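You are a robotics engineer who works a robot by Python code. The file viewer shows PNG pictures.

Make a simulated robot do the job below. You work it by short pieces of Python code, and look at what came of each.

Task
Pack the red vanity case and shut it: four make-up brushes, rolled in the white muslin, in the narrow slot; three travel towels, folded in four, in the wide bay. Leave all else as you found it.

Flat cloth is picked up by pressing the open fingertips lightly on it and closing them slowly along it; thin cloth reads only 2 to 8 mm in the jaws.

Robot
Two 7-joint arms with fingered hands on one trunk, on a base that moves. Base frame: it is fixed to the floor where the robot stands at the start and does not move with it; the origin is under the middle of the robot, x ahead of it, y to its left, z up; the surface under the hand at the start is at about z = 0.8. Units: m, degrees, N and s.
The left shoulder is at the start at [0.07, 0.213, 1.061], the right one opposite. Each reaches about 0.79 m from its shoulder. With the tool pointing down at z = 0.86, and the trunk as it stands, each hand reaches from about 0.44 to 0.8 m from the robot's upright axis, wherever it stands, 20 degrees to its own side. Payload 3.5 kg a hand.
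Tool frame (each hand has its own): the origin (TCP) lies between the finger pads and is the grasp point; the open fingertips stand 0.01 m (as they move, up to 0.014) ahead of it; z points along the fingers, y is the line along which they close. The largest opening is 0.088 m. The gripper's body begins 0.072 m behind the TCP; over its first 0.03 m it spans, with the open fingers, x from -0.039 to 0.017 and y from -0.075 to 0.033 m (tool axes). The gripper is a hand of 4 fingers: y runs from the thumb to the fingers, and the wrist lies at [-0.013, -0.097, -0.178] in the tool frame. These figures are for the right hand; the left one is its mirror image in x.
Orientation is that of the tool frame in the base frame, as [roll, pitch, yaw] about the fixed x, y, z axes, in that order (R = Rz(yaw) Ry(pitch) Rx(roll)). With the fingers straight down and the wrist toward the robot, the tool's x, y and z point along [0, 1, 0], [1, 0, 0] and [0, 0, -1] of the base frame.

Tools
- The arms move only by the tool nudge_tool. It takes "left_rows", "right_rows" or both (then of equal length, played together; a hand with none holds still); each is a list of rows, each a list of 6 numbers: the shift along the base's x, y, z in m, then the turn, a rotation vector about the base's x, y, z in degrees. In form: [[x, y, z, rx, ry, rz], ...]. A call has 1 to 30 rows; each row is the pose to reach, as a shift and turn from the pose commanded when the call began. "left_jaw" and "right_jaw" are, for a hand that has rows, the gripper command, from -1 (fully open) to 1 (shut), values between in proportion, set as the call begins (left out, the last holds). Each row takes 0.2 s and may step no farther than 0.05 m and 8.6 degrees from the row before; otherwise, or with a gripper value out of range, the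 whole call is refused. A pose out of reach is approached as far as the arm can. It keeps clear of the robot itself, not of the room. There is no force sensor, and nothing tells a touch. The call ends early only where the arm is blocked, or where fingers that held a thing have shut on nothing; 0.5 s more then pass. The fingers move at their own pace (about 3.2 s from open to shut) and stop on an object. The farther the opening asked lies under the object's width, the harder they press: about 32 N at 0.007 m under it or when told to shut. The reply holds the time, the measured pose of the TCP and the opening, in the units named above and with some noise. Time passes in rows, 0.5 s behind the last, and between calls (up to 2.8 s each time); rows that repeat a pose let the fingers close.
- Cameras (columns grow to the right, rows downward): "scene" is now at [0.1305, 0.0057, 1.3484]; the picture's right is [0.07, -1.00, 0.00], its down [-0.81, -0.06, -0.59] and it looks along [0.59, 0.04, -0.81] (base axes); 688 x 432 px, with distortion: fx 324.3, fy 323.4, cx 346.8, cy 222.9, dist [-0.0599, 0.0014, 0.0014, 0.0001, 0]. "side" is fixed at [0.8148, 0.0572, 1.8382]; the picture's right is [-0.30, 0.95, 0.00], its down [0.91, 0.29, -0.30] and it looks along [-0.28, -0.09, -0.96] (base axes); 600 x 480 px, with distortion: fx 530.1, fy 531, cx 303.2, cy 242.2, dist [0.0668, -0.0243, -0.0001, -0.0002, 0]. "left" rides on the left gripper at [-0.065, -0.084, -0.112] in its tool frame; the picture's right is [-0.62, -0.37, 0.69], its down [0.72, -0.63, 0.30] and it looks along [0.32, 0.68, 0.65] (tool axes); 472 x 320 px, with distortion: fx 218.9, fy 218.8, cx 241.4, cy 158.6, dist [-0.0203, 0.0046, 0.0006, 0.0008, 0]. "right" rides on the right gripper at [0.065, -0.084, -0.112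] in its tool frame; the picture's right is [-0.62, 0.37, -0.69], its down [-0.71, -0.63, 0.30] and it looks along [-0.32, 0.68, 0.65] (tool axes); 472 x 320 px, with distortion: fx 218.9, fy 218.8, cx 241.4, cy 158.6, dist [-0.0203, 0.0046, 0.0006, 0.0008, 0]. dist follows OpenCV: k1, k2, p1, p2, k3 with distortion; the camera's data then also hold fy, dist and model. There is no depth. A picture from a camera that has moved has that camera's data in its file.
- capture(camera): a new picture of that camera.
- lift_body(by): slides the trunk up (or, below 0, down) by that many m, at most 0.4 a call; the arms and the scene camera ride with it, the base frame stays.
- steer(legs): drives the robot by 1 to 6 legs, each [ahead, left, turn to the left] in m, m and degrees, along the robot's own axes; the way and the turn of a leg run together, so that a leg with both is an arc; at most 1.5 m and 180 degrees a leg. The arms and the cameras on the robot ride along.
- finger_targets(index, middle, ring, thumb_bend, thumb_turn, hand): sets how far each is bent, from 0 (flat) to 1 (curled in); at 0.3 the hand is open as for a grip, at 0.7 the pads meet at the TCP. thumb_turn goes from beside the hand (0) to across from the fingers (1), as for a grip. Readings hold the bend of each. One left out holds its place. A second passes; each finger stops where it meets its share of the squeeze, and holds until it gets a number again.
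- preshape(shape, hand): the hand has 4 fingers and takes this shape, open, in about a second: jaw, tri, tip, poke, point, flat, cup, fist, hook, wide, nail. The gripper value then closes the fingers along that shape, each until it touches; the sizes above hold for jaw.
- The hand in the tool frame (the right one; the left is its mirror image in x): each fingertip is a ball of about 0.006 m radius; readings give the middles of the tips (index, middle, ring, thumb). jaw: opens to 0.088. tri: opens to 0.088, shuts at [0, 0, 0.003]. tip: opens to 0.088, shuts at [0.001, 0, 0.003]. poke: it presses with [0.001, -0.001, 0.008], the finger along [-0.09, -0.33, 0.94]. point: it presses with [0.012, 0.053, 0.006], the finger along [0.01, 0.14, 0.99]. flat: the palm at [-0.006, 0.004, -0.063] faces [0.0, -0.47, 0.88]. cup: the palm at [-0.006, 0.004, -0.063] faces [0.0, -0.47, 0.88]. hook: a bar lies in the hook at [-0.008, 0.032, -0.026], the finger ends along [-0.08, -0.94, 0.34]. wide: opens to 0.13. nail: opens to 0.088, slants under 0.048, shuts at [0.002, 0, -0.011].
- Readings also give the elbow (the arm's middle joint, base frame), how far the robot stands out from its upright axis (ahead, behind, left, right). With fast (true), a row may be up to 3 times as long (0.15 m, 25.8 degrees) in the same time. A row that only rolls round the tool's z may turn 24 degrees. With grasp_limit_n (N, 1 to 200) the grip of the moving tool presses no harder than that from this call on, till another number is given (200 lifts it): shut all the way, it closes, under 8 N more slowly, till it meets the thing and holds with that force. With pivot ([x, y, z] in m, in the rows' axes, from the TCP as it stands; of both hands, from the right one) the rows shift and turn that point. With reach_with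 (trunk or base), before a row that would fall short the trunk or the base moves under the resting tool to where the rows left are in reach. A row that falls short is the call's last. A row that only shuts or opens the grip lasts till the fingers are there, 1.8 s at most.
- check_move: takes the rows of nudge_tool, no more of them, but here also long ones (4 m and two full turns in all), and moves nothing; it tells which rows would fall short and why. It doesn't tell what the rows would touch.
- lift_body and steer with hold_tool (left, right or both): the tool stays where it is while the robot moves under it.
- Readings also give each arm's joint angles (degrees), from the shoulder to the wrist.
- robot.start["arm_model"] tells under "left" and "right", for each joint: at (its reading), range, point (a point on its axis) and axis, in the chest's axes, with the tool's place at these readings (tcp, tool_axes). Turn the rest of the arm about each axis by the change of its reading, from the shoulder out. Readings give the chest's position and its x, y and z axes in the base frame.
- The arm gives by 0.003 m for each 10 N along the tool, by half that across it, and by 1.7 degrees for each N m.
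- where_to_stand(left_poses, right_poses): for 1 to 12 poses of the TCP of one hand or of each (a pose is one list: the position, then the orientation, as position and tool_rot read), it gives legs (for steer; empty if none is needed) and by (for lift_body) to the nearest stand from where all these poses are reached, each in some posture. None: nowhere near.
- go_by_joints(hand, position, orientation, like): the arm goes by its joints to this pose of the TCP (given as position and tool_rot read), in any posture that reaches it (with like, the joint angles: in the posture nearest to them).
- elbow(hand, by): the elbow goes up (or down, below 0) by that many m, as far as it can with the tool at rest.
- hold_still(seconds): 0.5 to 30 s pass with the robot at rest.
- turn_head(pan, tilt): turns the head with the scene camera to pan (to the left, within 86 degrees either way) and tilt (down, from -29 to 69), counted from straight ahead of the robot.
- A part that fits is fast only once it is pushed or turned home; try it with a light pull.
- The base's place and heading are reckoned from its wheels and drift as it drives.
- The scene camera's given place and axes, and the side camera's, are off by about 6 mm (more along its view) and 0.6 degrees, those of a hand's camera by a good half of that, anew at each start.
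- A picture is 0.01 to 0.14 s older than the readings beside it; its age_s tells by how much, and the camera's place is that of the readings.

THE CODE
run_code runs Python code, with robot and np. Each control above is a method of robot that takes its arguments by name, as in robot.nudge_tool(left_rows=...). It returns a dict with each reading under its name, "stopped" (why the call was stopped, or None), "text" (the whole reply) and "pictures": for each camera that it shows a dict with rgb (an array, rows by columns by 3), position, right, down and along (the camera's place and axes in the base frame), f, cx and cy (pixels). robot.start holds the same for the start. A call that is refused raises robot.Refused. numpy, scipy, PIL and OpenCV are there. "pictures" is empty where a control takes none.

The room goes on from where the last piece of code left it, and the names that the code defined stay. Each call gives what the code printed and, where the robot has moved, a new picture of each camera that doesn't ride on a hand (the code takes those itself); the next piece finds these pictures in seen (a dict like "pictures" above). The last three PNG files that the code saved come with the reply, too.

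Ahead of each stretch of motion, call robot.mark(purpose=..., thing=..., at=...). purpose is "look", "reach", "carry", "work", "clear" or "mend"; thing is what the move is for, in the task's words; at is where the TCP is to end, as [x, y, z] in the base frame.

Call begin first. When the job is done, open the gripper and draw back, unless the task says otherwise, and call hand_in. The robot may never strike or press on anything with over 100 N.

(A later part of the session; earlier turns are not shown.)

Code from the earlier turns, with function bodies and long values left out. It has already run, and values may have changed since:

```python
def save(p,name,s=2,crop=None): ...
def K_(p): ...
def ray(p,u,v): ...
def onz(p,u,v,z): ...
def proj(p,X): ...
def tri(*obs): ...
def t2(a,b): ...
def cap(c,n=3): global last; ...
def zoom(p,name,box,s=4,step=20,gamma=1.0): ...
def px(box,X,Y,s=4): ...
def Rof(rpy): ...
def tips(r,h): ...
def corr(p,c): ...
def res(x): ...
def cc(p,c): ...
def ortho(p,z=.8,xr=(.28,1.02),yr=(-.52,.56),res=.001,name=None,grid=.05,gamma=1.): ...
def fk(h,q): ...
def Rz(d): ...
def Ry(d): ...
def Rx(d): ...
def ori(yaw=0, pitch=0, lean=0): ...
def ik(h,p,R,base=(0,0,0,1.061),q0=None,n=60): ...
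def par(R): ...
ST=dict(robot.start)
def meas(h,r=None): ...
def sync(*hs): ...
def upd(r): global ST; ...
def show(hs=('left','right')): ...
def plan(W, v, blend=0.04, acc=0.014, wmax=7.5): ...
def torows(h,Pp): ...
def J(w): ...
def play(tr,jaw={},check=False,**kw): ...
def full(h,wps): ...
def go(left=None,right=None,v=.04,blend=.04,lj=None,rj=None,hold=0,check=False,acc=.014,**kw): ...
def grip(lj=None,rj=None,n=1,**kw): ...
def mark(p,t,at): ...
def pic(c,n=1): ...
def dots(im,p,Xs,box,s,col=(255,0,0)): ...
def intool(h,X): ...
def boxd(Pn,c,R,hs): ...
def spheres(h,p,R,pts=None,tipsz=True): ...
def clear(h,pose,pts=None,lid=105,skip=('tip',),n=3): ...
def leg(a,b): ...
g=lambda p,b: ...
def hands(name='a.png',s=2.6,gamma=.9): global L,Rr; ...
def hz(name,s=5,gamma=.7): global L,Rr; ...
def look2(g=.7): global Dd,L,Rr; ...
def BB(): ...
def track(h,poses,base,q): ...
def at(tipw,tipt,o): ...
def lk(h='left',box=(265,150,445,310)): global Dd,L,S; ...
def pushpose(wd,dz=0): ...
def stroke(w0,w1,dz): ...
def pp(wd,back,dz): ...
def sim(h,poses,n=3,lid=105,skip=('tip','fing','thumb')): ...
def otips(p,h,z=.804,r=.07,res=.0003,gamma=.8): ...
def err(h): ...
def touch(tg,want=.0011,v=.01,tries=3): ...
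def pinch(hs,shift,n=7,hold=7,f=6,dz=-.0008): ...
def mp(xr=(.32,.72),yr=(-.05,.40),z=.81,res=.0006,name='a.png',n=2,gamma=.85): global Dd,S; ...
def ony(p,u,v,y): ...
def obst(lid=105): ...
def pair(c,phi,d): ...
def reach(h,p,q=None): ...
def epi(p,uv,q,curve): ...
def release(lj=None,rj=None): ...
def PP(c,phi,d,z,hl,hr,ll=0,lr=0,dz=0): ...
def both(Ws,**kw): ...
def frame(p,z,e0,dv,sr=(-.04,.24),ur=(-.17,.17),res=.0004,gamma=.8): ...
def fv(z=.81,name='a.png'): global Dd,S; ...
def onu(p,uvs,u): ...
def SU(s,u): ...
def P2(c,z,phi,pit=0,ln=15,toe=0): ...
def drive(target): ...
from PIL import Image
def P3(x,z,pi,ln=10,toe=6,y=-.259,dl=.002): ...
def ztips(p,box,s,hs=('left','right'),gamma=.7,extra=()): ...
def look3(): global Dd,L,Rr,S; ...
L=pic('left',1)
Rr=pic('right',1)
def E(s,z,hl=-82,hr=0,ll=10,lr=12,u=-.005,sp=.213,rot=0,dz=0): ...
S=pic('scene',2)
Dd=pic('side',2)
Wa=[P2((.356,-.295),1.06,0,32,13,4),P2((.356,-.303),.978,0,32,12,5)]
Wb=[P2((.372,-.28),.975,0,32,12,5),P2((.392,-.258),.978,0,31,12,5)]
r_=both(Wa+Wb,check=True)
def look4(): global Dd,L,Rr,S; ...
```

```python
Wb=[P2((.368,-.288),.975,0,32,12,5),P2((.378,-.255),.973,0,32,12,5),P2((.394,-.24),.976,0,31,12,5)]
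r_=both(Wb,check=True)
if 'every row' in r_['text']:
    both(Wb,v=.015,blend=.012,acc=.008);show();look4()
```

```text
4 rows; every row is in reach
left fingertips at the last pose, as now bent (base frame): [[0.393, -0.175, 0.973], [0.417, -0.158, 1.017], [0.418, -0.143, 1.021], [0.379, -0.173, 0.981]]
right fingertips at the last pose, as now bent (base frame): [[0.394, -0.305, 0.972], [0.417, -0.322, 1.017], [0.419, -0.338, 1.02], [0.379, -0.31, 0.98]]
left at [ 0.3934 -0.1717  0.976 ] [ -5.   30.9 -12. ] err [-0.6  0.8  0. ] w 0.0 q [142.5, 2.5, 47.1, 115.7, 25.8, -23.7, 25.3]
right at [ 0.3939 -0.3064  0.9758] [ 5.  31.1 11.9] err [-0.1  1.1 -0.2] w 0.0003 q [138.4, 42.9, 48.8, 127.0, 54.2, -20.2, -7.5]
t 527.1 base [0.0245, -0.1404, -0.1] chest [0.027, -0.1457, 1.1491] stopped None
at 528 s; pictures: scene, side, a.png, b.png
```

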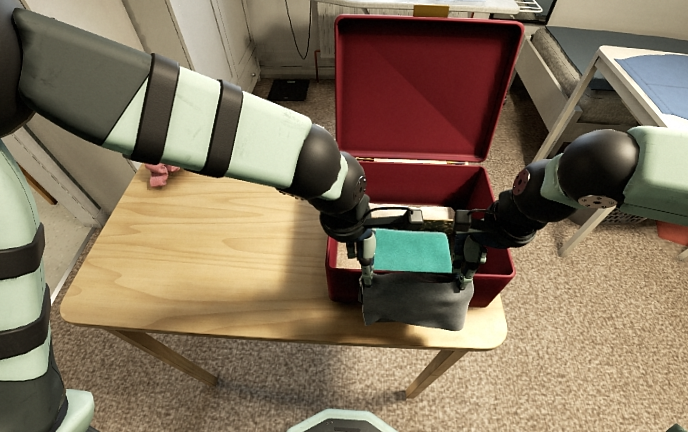

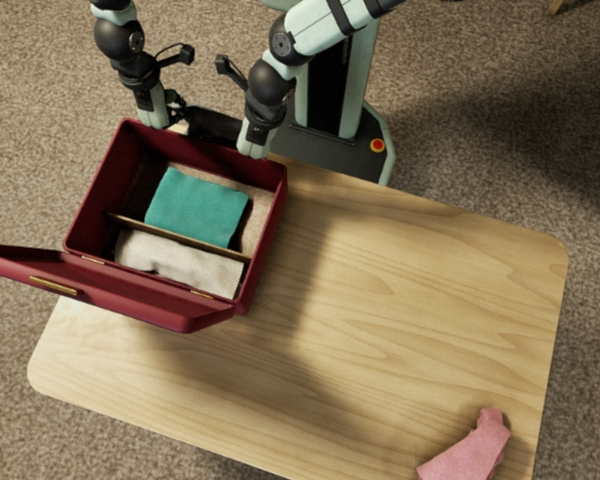

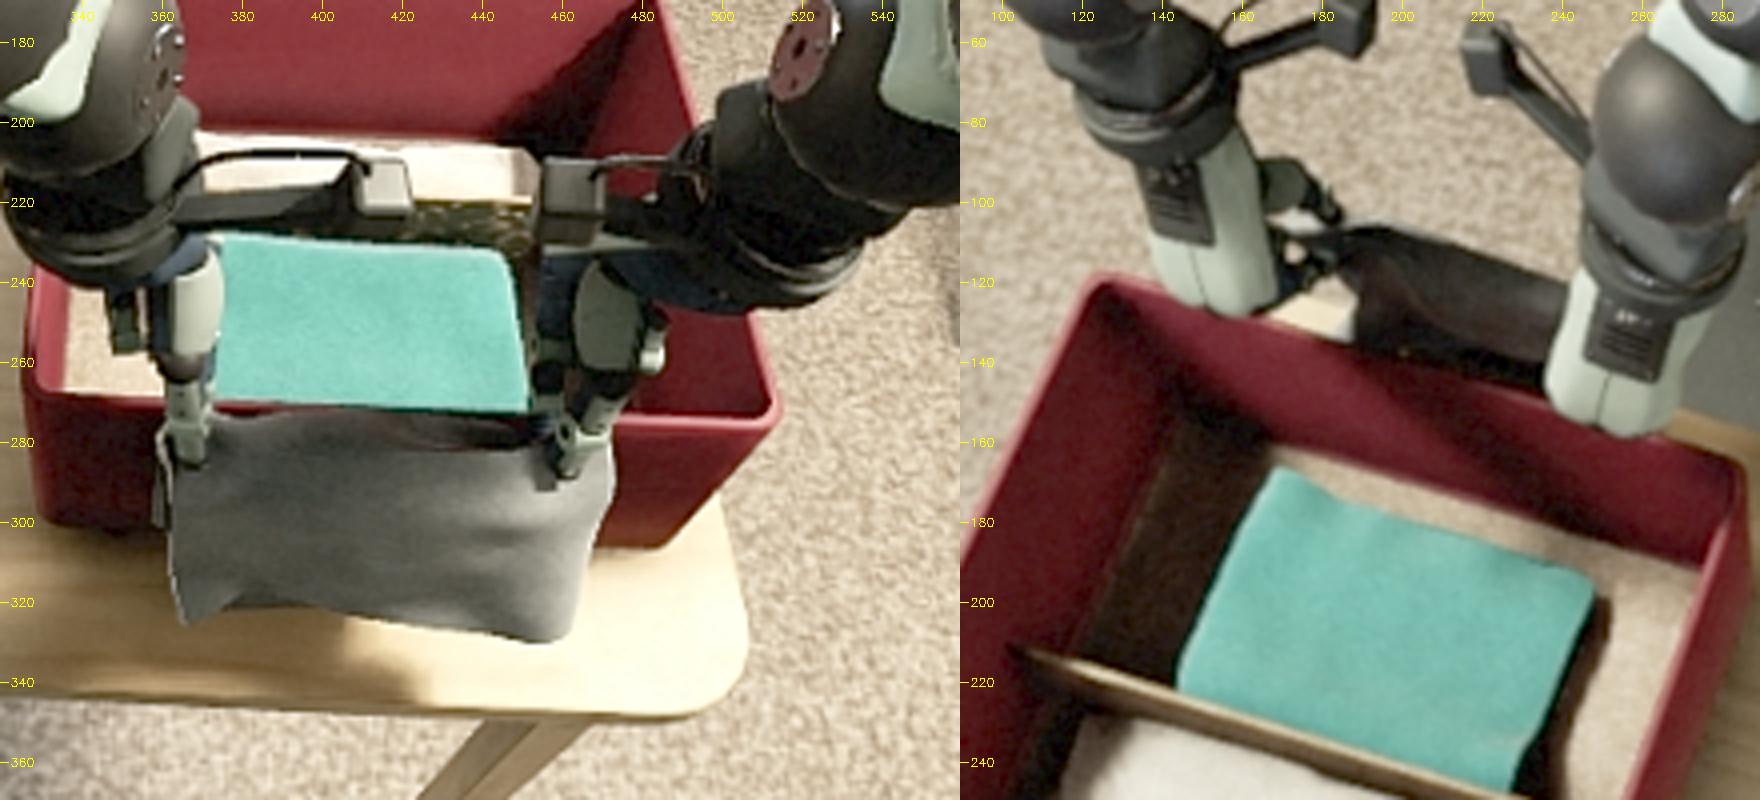

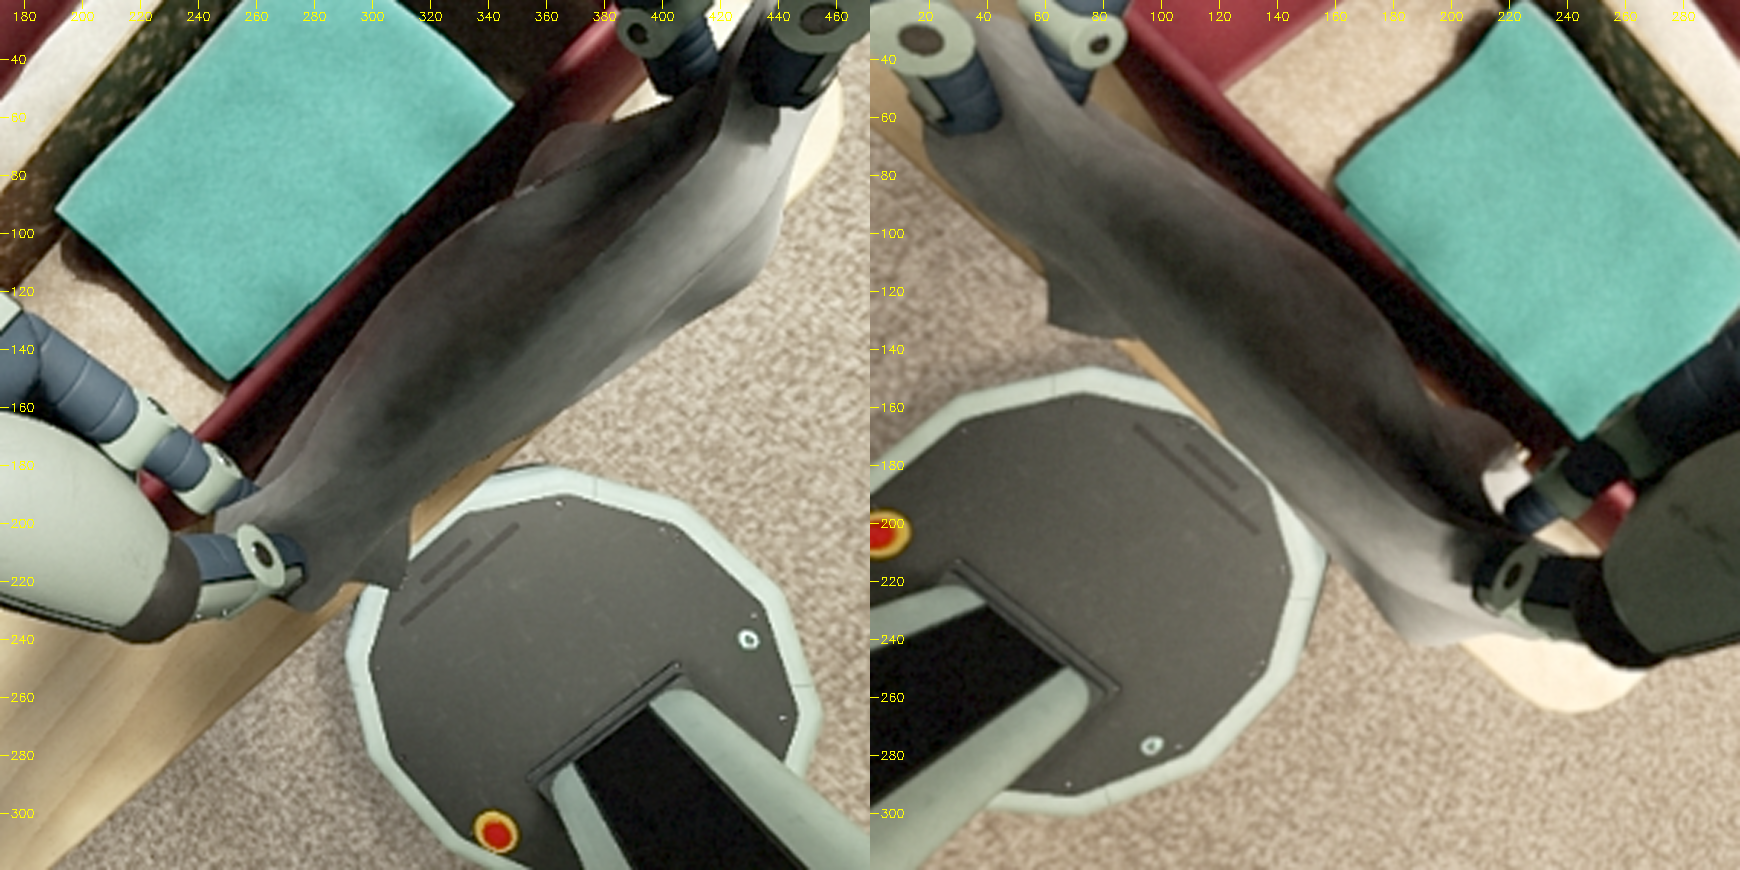

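```python
Wc=[P2((.425,-.232),.982,0,30,12,5),P2((.46,-.236),.977,0,30,12,5)]
sim('left',[w[0] for w in Wc],skip=());sim('right',[w[1] for w in Wc],skip=())
r_=both(Wc,check=True)
if 'every row' in r_['text']:
    both(Wc,v=.02,blend=.015,acc=.008);show();look4()
```

```text
left [0.425, -0.164, 0.982, -5.0, 30.0, -12.0] e 0.0002 [141, 2, 44, 109, 26, -27, 21] elb [0.3  0.06 1.37] (0.031, 'front', 'fing')
left [0.46, -0.168, 0.977, -5.0, 30.0, -12.0] e 0.0001 [137, 0, 42, 100, 25, -30, 17] elb [0.31 0.05 1.35] (0.042, 'front', 'tip')
right [0.425, -0.3, 0.982, 5.0, 30.0, 12.0] e 0.0001 [136, 40, 49, 119, 53, -22, -11] elb [ 0.27 -0.53  1.31] (0.031, 'front', 'fing')
right [0.46, -0.304, 0.977, 5.0, 30.0, 12.0] e 0.0001 [133, 37, 47, 110, 52, -24, -16] elb [ 0.29 -0.51  1.31] (0.042, 'front', 'tip')
4 rows; every row is in reach
left fingertips at the last pose, as now bent (base frame): [[0.459, -0.171, 0.974], [0.483, -0.153, 1.018], [0.484, -0.139, 1.022], [0.445, -0.169, 0.981]]
right fingertips at the last pose, as now bent (base frame): [[0.46, -0.301, 0.973], [0.483, -0.318, 1.018], [0.484, -0.334, 1.021], [0.445, -0.306, 0.981]]
left at [ 0.4592 -0.1684  0.9772] [ -4.7  30.  -11.7] err [-0.8  0.1  0.2] w 0.0 q [138.1, 0.3, 41.8, 101.9, 25.1, -29.7, 17.4]
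right at [ 0.4595 -0.3025  0.9767] [ 5.2 30.  12.2] err [-0.5  1.  -0.3] w 0.0005 q [132.9, 36.6, 48.9, 111.2, 53.0, -23.4, -15.1]
t 529.2 base [0.0245, -0.1404, -0.1] chest [0.0274, -0.1456, 1.1492] stopped None
at 530 s; pictures: scene, side, a.png, b.png
```

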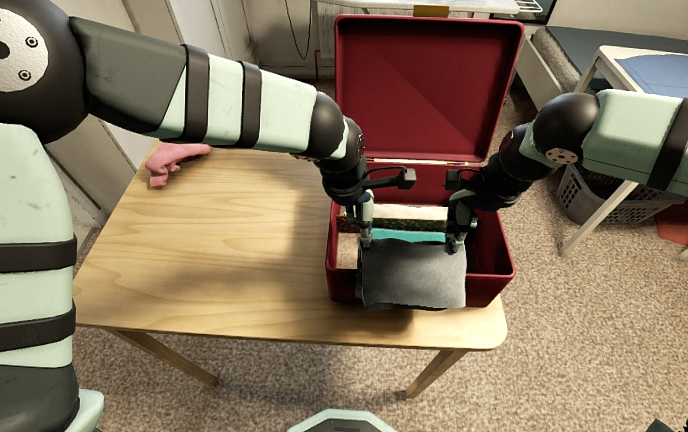

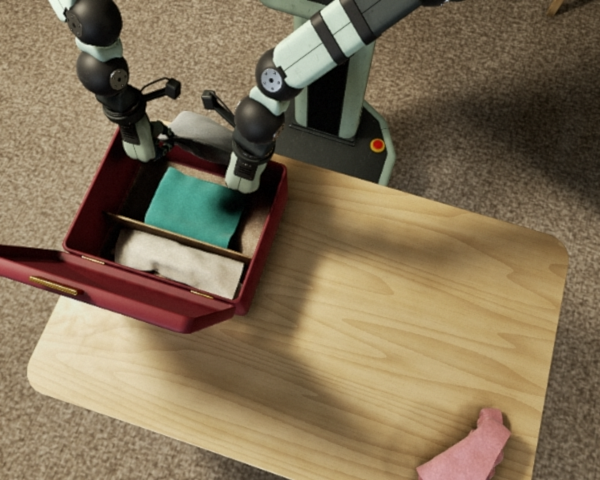

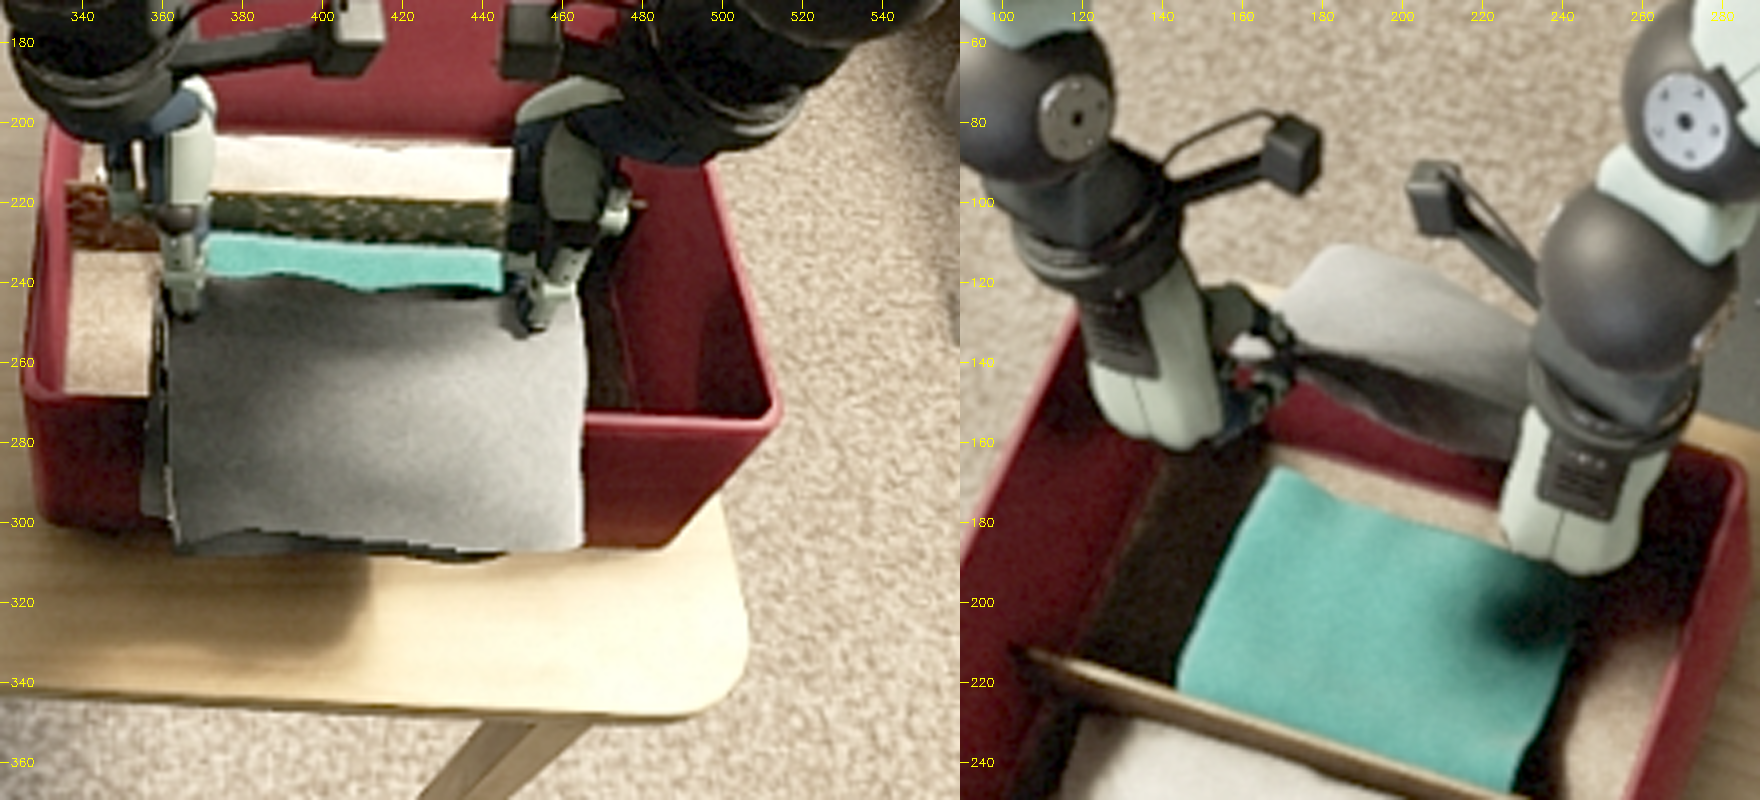

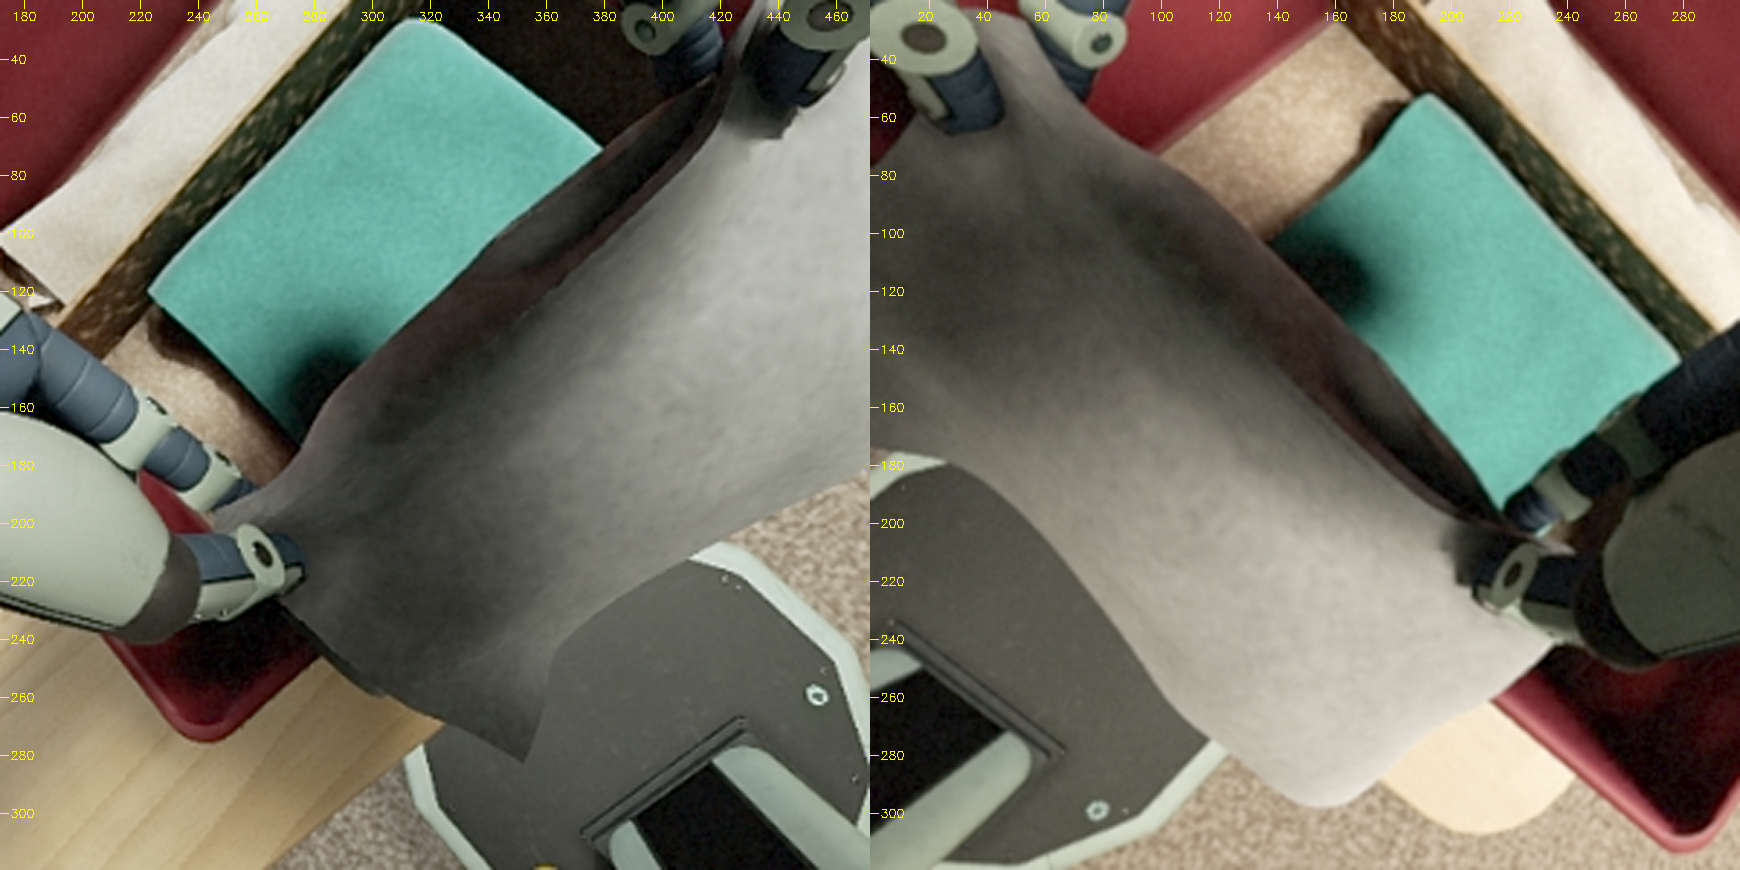

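```python
S=pic('scene',4);Dd=pic('side',4)
zoom(S,'a.png',(345,225,485,320),10,step=10,gamma=.5);zoom(Dd,'b.png',(145,95,245,175),12,step=10,gamma=.5);
```

```text
at 530 s; pictures: a.png, b.png
```

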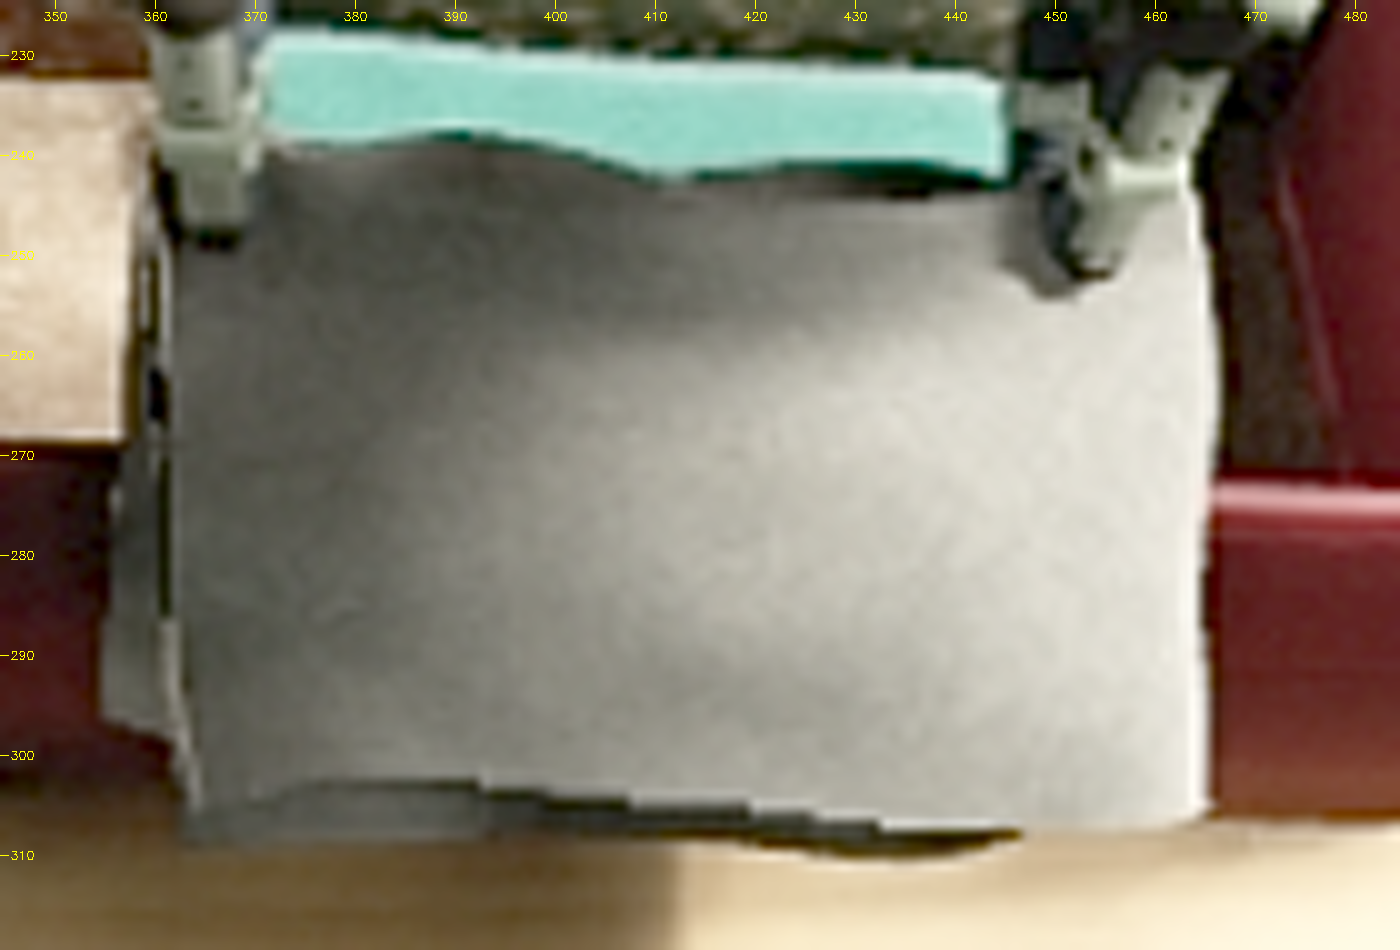

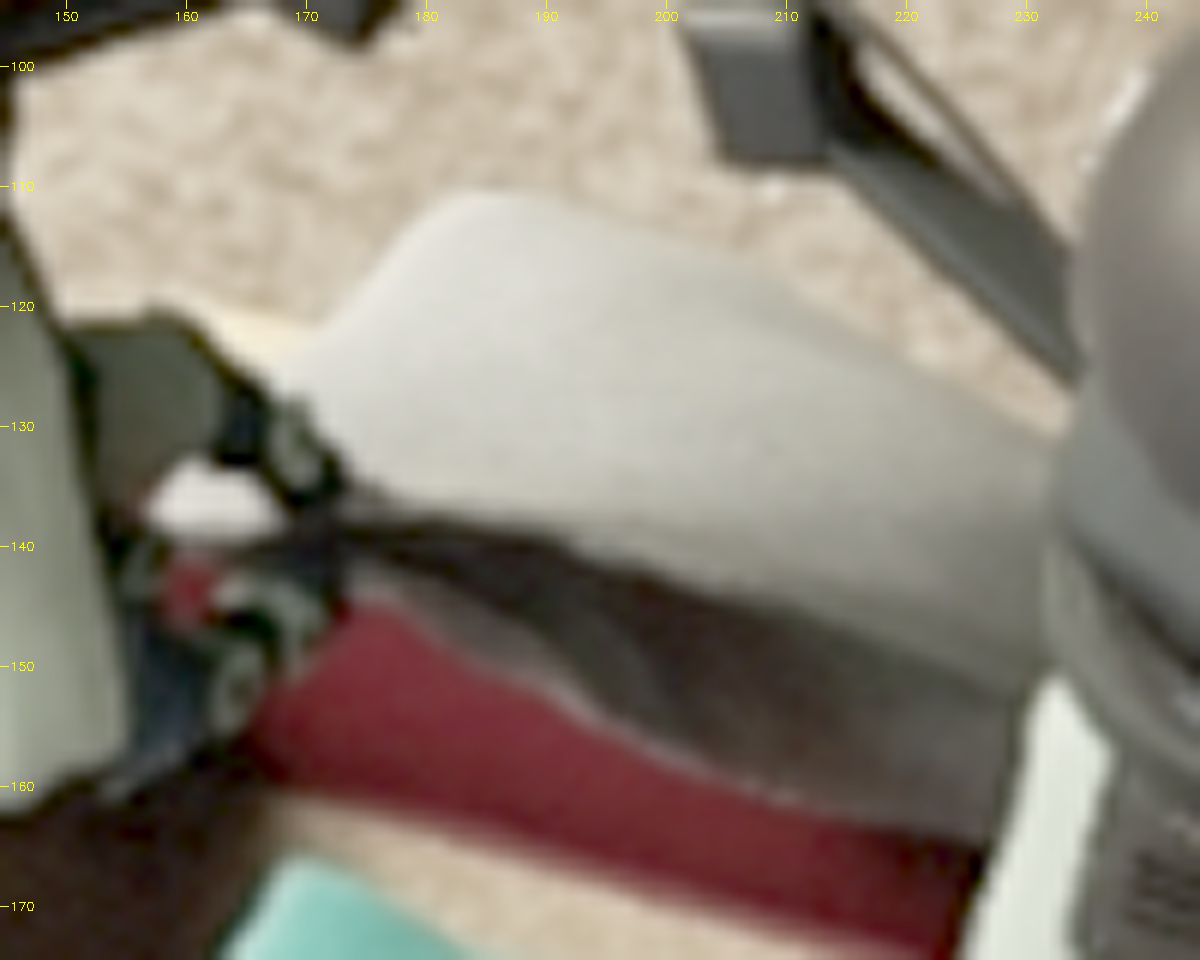

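```python
Wd=[P2((.482,-.246),.925,0,27,11,6),P2((.522,-.256),.874,0,8,9,6),P2((.544,-.258),.876,0,-6,9,6)]
sim('left',[w[0] for w in Wd],skip=());sim('right',[w[1] for w in Wd],skip=())
r_=both(Wd,check=True)
def look5():
    global S,Dd,L,Rr
    S=pic('scene',1);Dd=pic('side',2);L=pic('left',1);Rr=pic('right',1)
    Image.fromarray(np.concatenate([zoom(S,None,(320,150,530,310),4.4,gamma=.6)[:700],zoom(Dd,None,(100,120,290,280),4.4,gamma=.6)[:700]],1)).save('a.png')
    Image.fromarray((255*(np.concatenate([L['rgb'],Rr['rgb']],1)/255.)**.7).astype(np.uint8)).resize((1888,640)).save('b.png')
if 'every row' in r_['text']:
    both(Wd,v=[.025,.02,.014],blend=.02,acc=.008);show();look5()
```

```text
left [0.482, -0.178, 0.925, -6.0, 27.0, -11.0] e 0.0002 [130, -5, 39, 96, 24, -23, 15] elb [0.33 0.03 1.32] (0.041, 'lwall', 'fing')
left [0.522, -0.188, 0.874, -6.0, 8.0, -9.0] e 0.0 [124, -12, 35, 98, 24, 4, 16] elb [ 0.34 -0.    1.29] (0.019, 'div', 'fing')
left [0.544, -0.19, 0.876, -6.0, -6.0, -9.0] e 0.0 [124, -15, 33, 101, 26, 22, 19] elb [ 0.34 -0.02  1.29] (0.018, 'div', 'fing')
right [0.482, -0.314, 0.925, 6.0, 27.0, 11.0] e 0.0002 [125, 37, 45, 107, 48, -16, -21] elb [ 0.31 -0.51  1.28] (0.045, 'front', 'thumb')
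right [0.522, -0.324, 0.874, 6.0, 8.0, 9.0] e 0.0 [118, 42, 42, 112, 35, 12, -29] elb [ 0.31 -0.54  1.24] (0.019, 'div', 'fing')
right [0.544, -0.326, 0.876, 6.0, -6.0, 9.0] e 0.0 [115, 47, 40, 116, 23, 27, -38] elb [ 0.3  -0.56  1.22] (0.018, 'div', 'fing')
9 rows; every row is in reach
left fingertips at the last pose, as now bent (base frame): [[0.545, -0.193, 0.874], [0.538, -0.175, 0.923], [0.538, -0.16, 0.926], [0.529, -0.191, 0.871]]
right fingertips at the last pose, as now bent (base frame): [[0.546, -0.323, 0.873], [0.538, -0.34, 0.922], [0.538, -0.356, 0.926], [0.53, -0.328, 0.871]]
left at [ 0.5432 -0.1906  0.8753] [-6.1 -6.  -8.8] err [-0.8 -0.1 -0.7] w 0.0008 q [122.2, -11.2, 36.4, 102.7, 29.2, 23.6, 16.4]
right at [ 0.5435 -0.3252  0.8757] [ 6.2 -5.9  8.9] err [-0.5  0.3 -0.3] w 0.0008 q [115.7, 46.0, 40.4, 116.9, 23.2, 28.2, -37.4]
t 533.4 base [0.0245, -0.1404, -0.1] chest [0.0276, -0.1461, 1.1506] stopped None
at 533 s; pictures: scene, side, a.png, b.png
```

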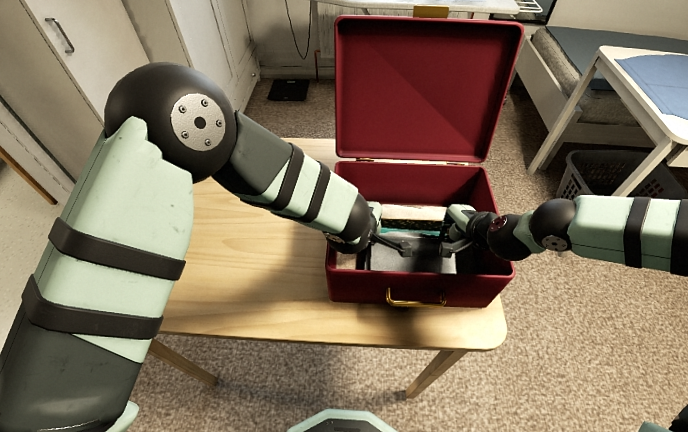

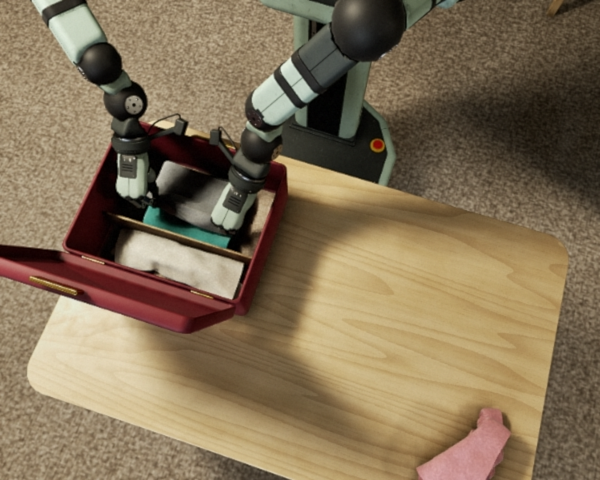

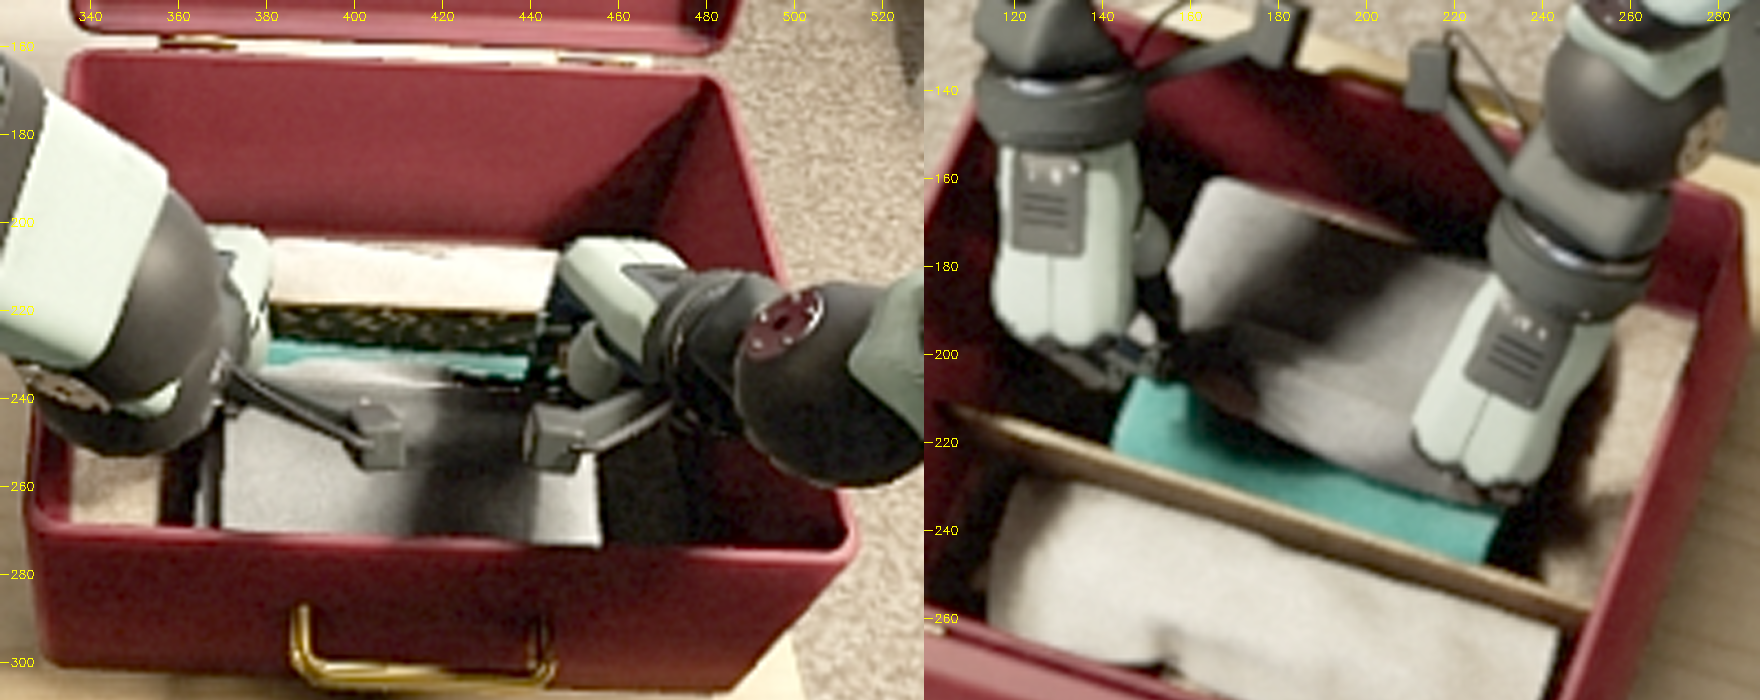

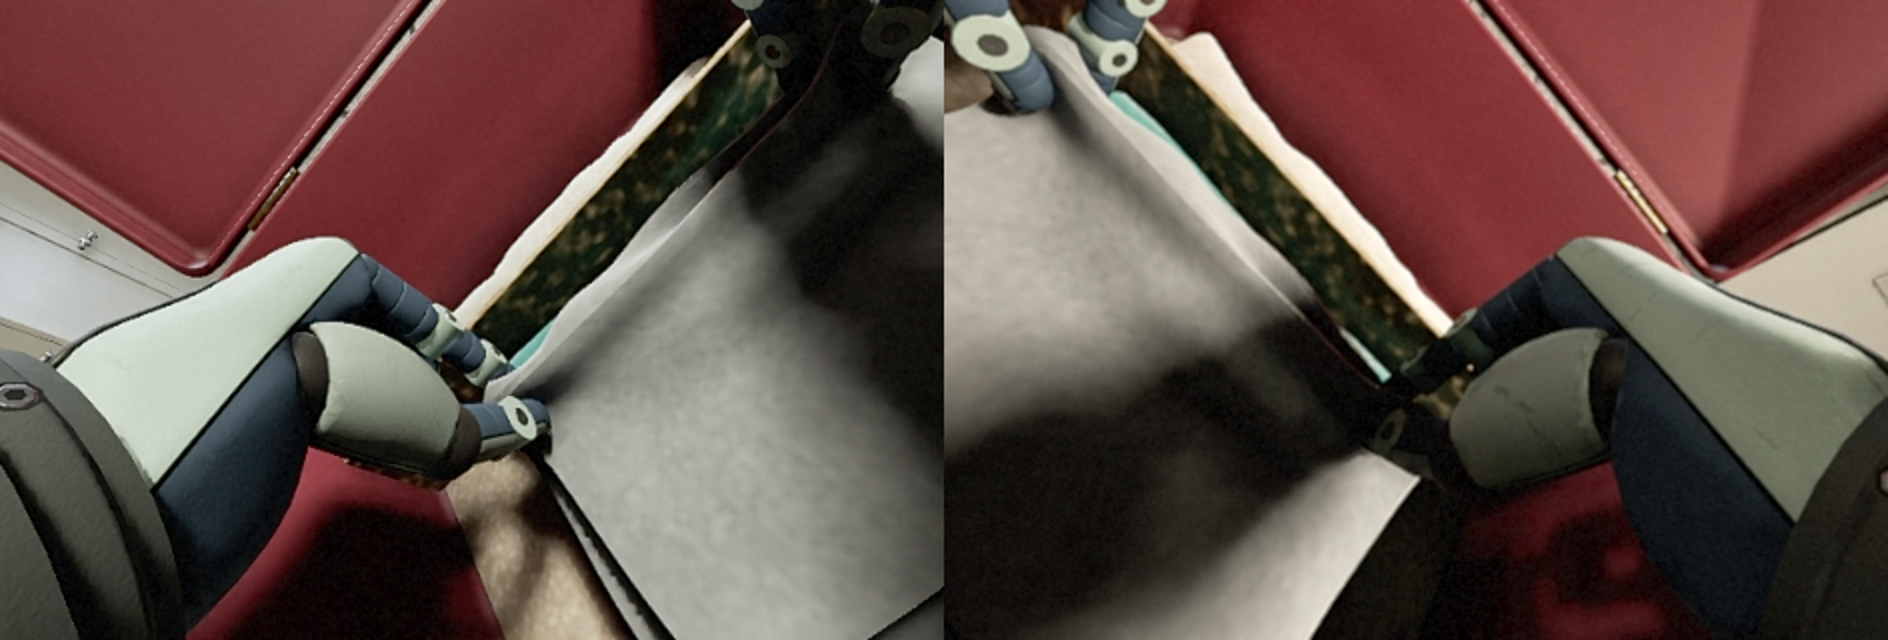

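```python
mark('clear','gray travel towel',[.48,-.35,1.04])
release(J(.038),J(.038))
both([P2((.54,-.258),.935,0,0,11,6),([.48,-.16,1.04,-4,12,-14],[.48,-.35,1.04,4,12,14])],v=[.025,.045])
show();look5()
```

```text
left at [ 0.4796 -0.1599  1.0403] [ -4.1  11.9 -13.9] err [-0.4  0.1  0.3] w 0.038 q [147.8, 7.2, 46.7, 111.7, 30.6, -14.9, 17.6]
right at [ 0.4798 -0.3499  1.0398] [ 4.1 12.1 13.8] err [-0.2  0.1 -0.2] w 0.0387 q [146.5, 50.9, 46.7, 118.9, 53.6, -14.1, -20.9]
t 536.5 base [0.0245, -0.1404, -0.1] chest [0.0269, -0.1458, 1.15] stopped None
at 536 s; pictures: scene, side, a.png, b.png
```

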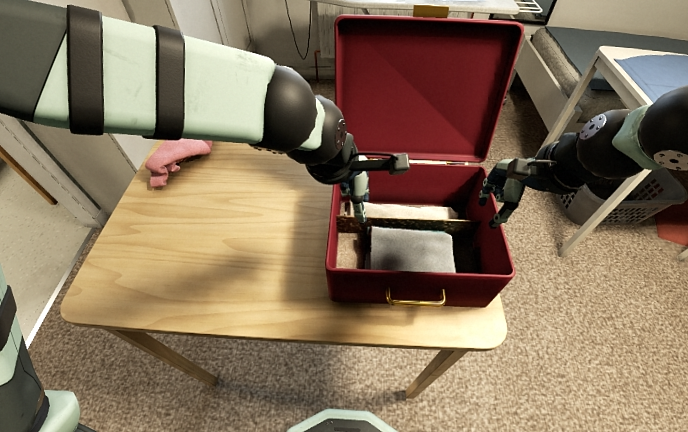

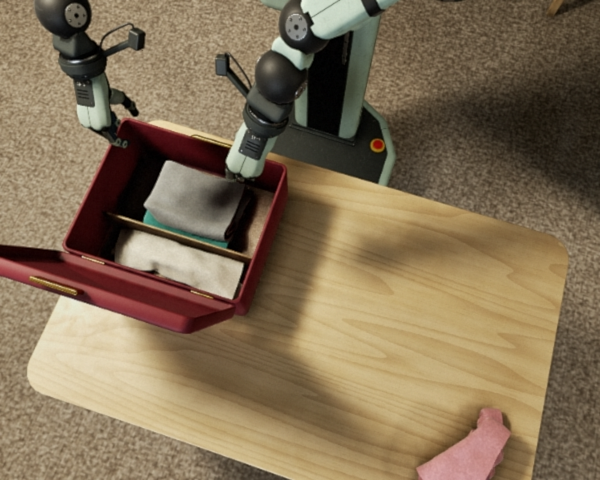

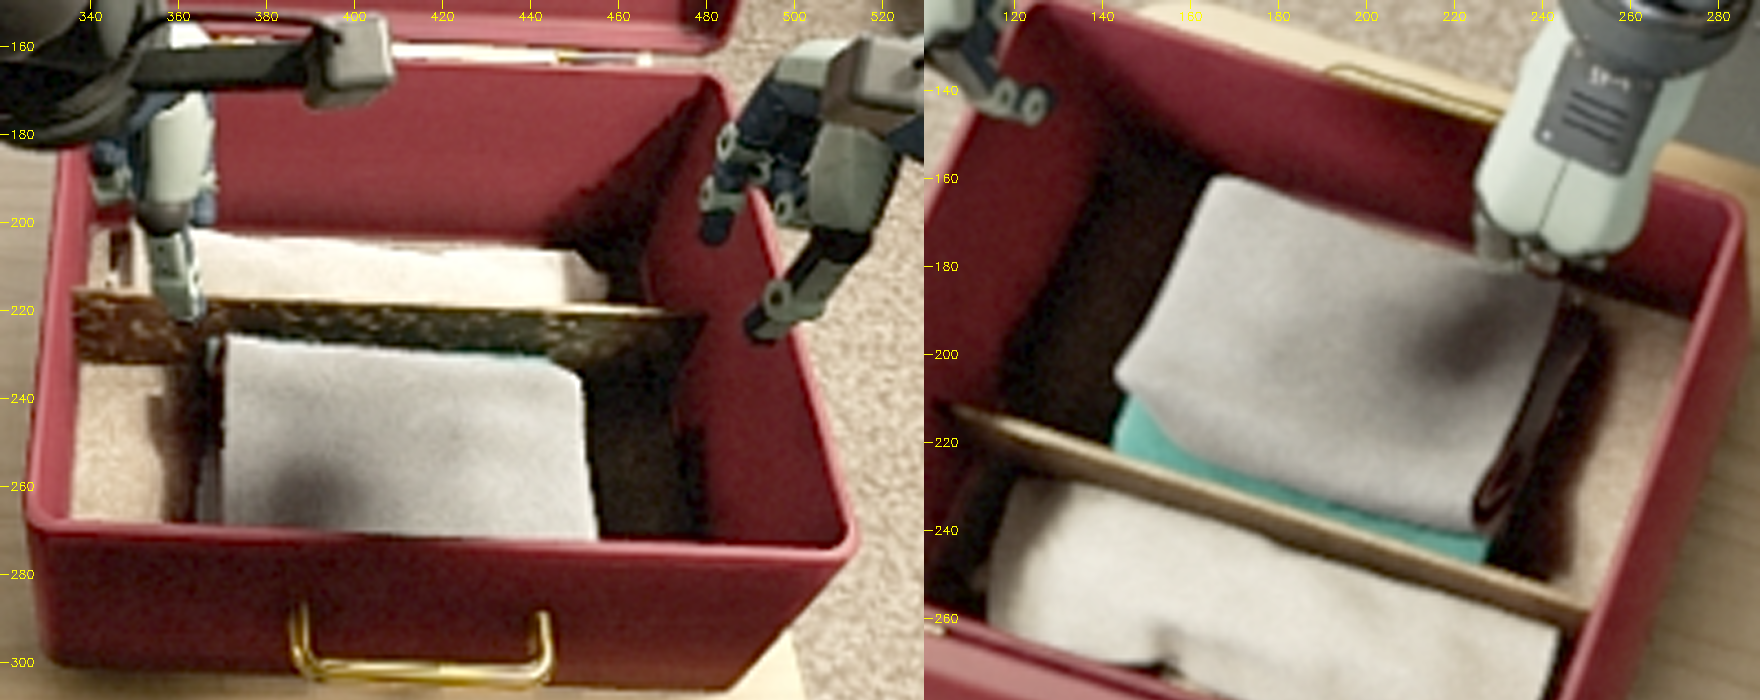

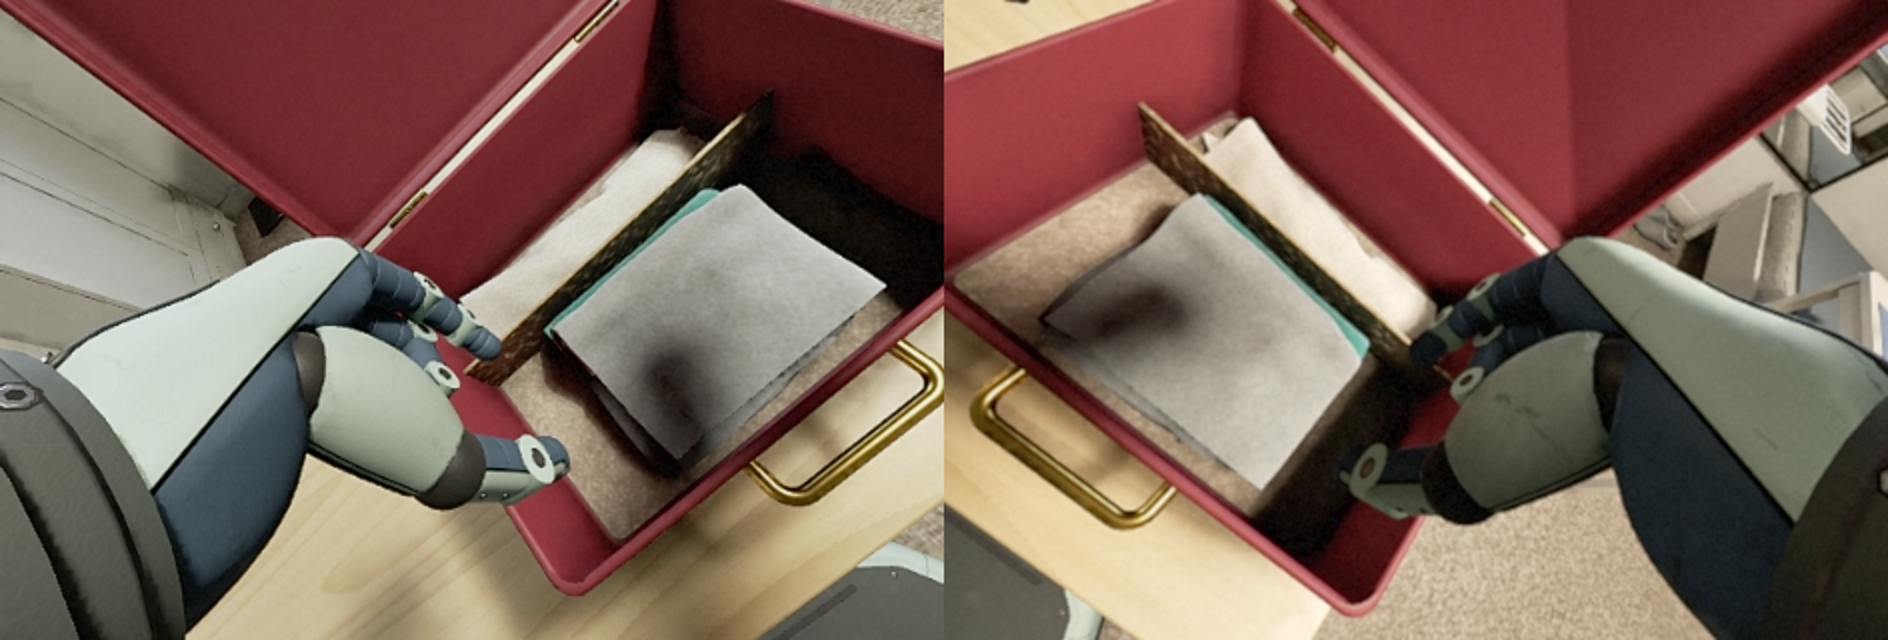

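```python
L=pic('left',4);Rr=pic('right',4);Dd=pic('side',4);S=pic('scene',3)
zoom(L,'a.png',(260,70,460,255),6,step=10,gamma=.5); zoom(Rr,'b.png',(35,75,235,260),6,step=10,gamma=.5); zoom(Dd,'c.png',(125,145,270,260),9,step=10,gamma=.5)
print('foldR',tri((L,371,92),(Rr,208,179),(Dd,143.5,204.5)))
print('foldL',tri((L,276,163.5),(Rr,128,97),(Dd,224,238)))
print('tailR',tri((L,443,143),(Rr,160,244),(Dd,165.5,159.5)))
print('tailL',tri((L,338,230),(Rr,50,160),(Dd,245,183)))
```

```text
foldR (array([ 0.5481, -0.3449,  0.8765]), [0.0023, 0.0044, 0.0035])
foldL (array([ 0.565 , -0.1786,  0.8686]), [0.0027, 0.0042, 0.0059])
tailR (array([ 0.4425, -0.3498,  0.8566]), [0.0011, 0.0073, 0.0063])
tailL (array([ 0.4401, -0.1815,  0.8501]), [0.0022, 0.004, 0.0059])
at 536 s; pictures: a.png, b.png, c.png
```

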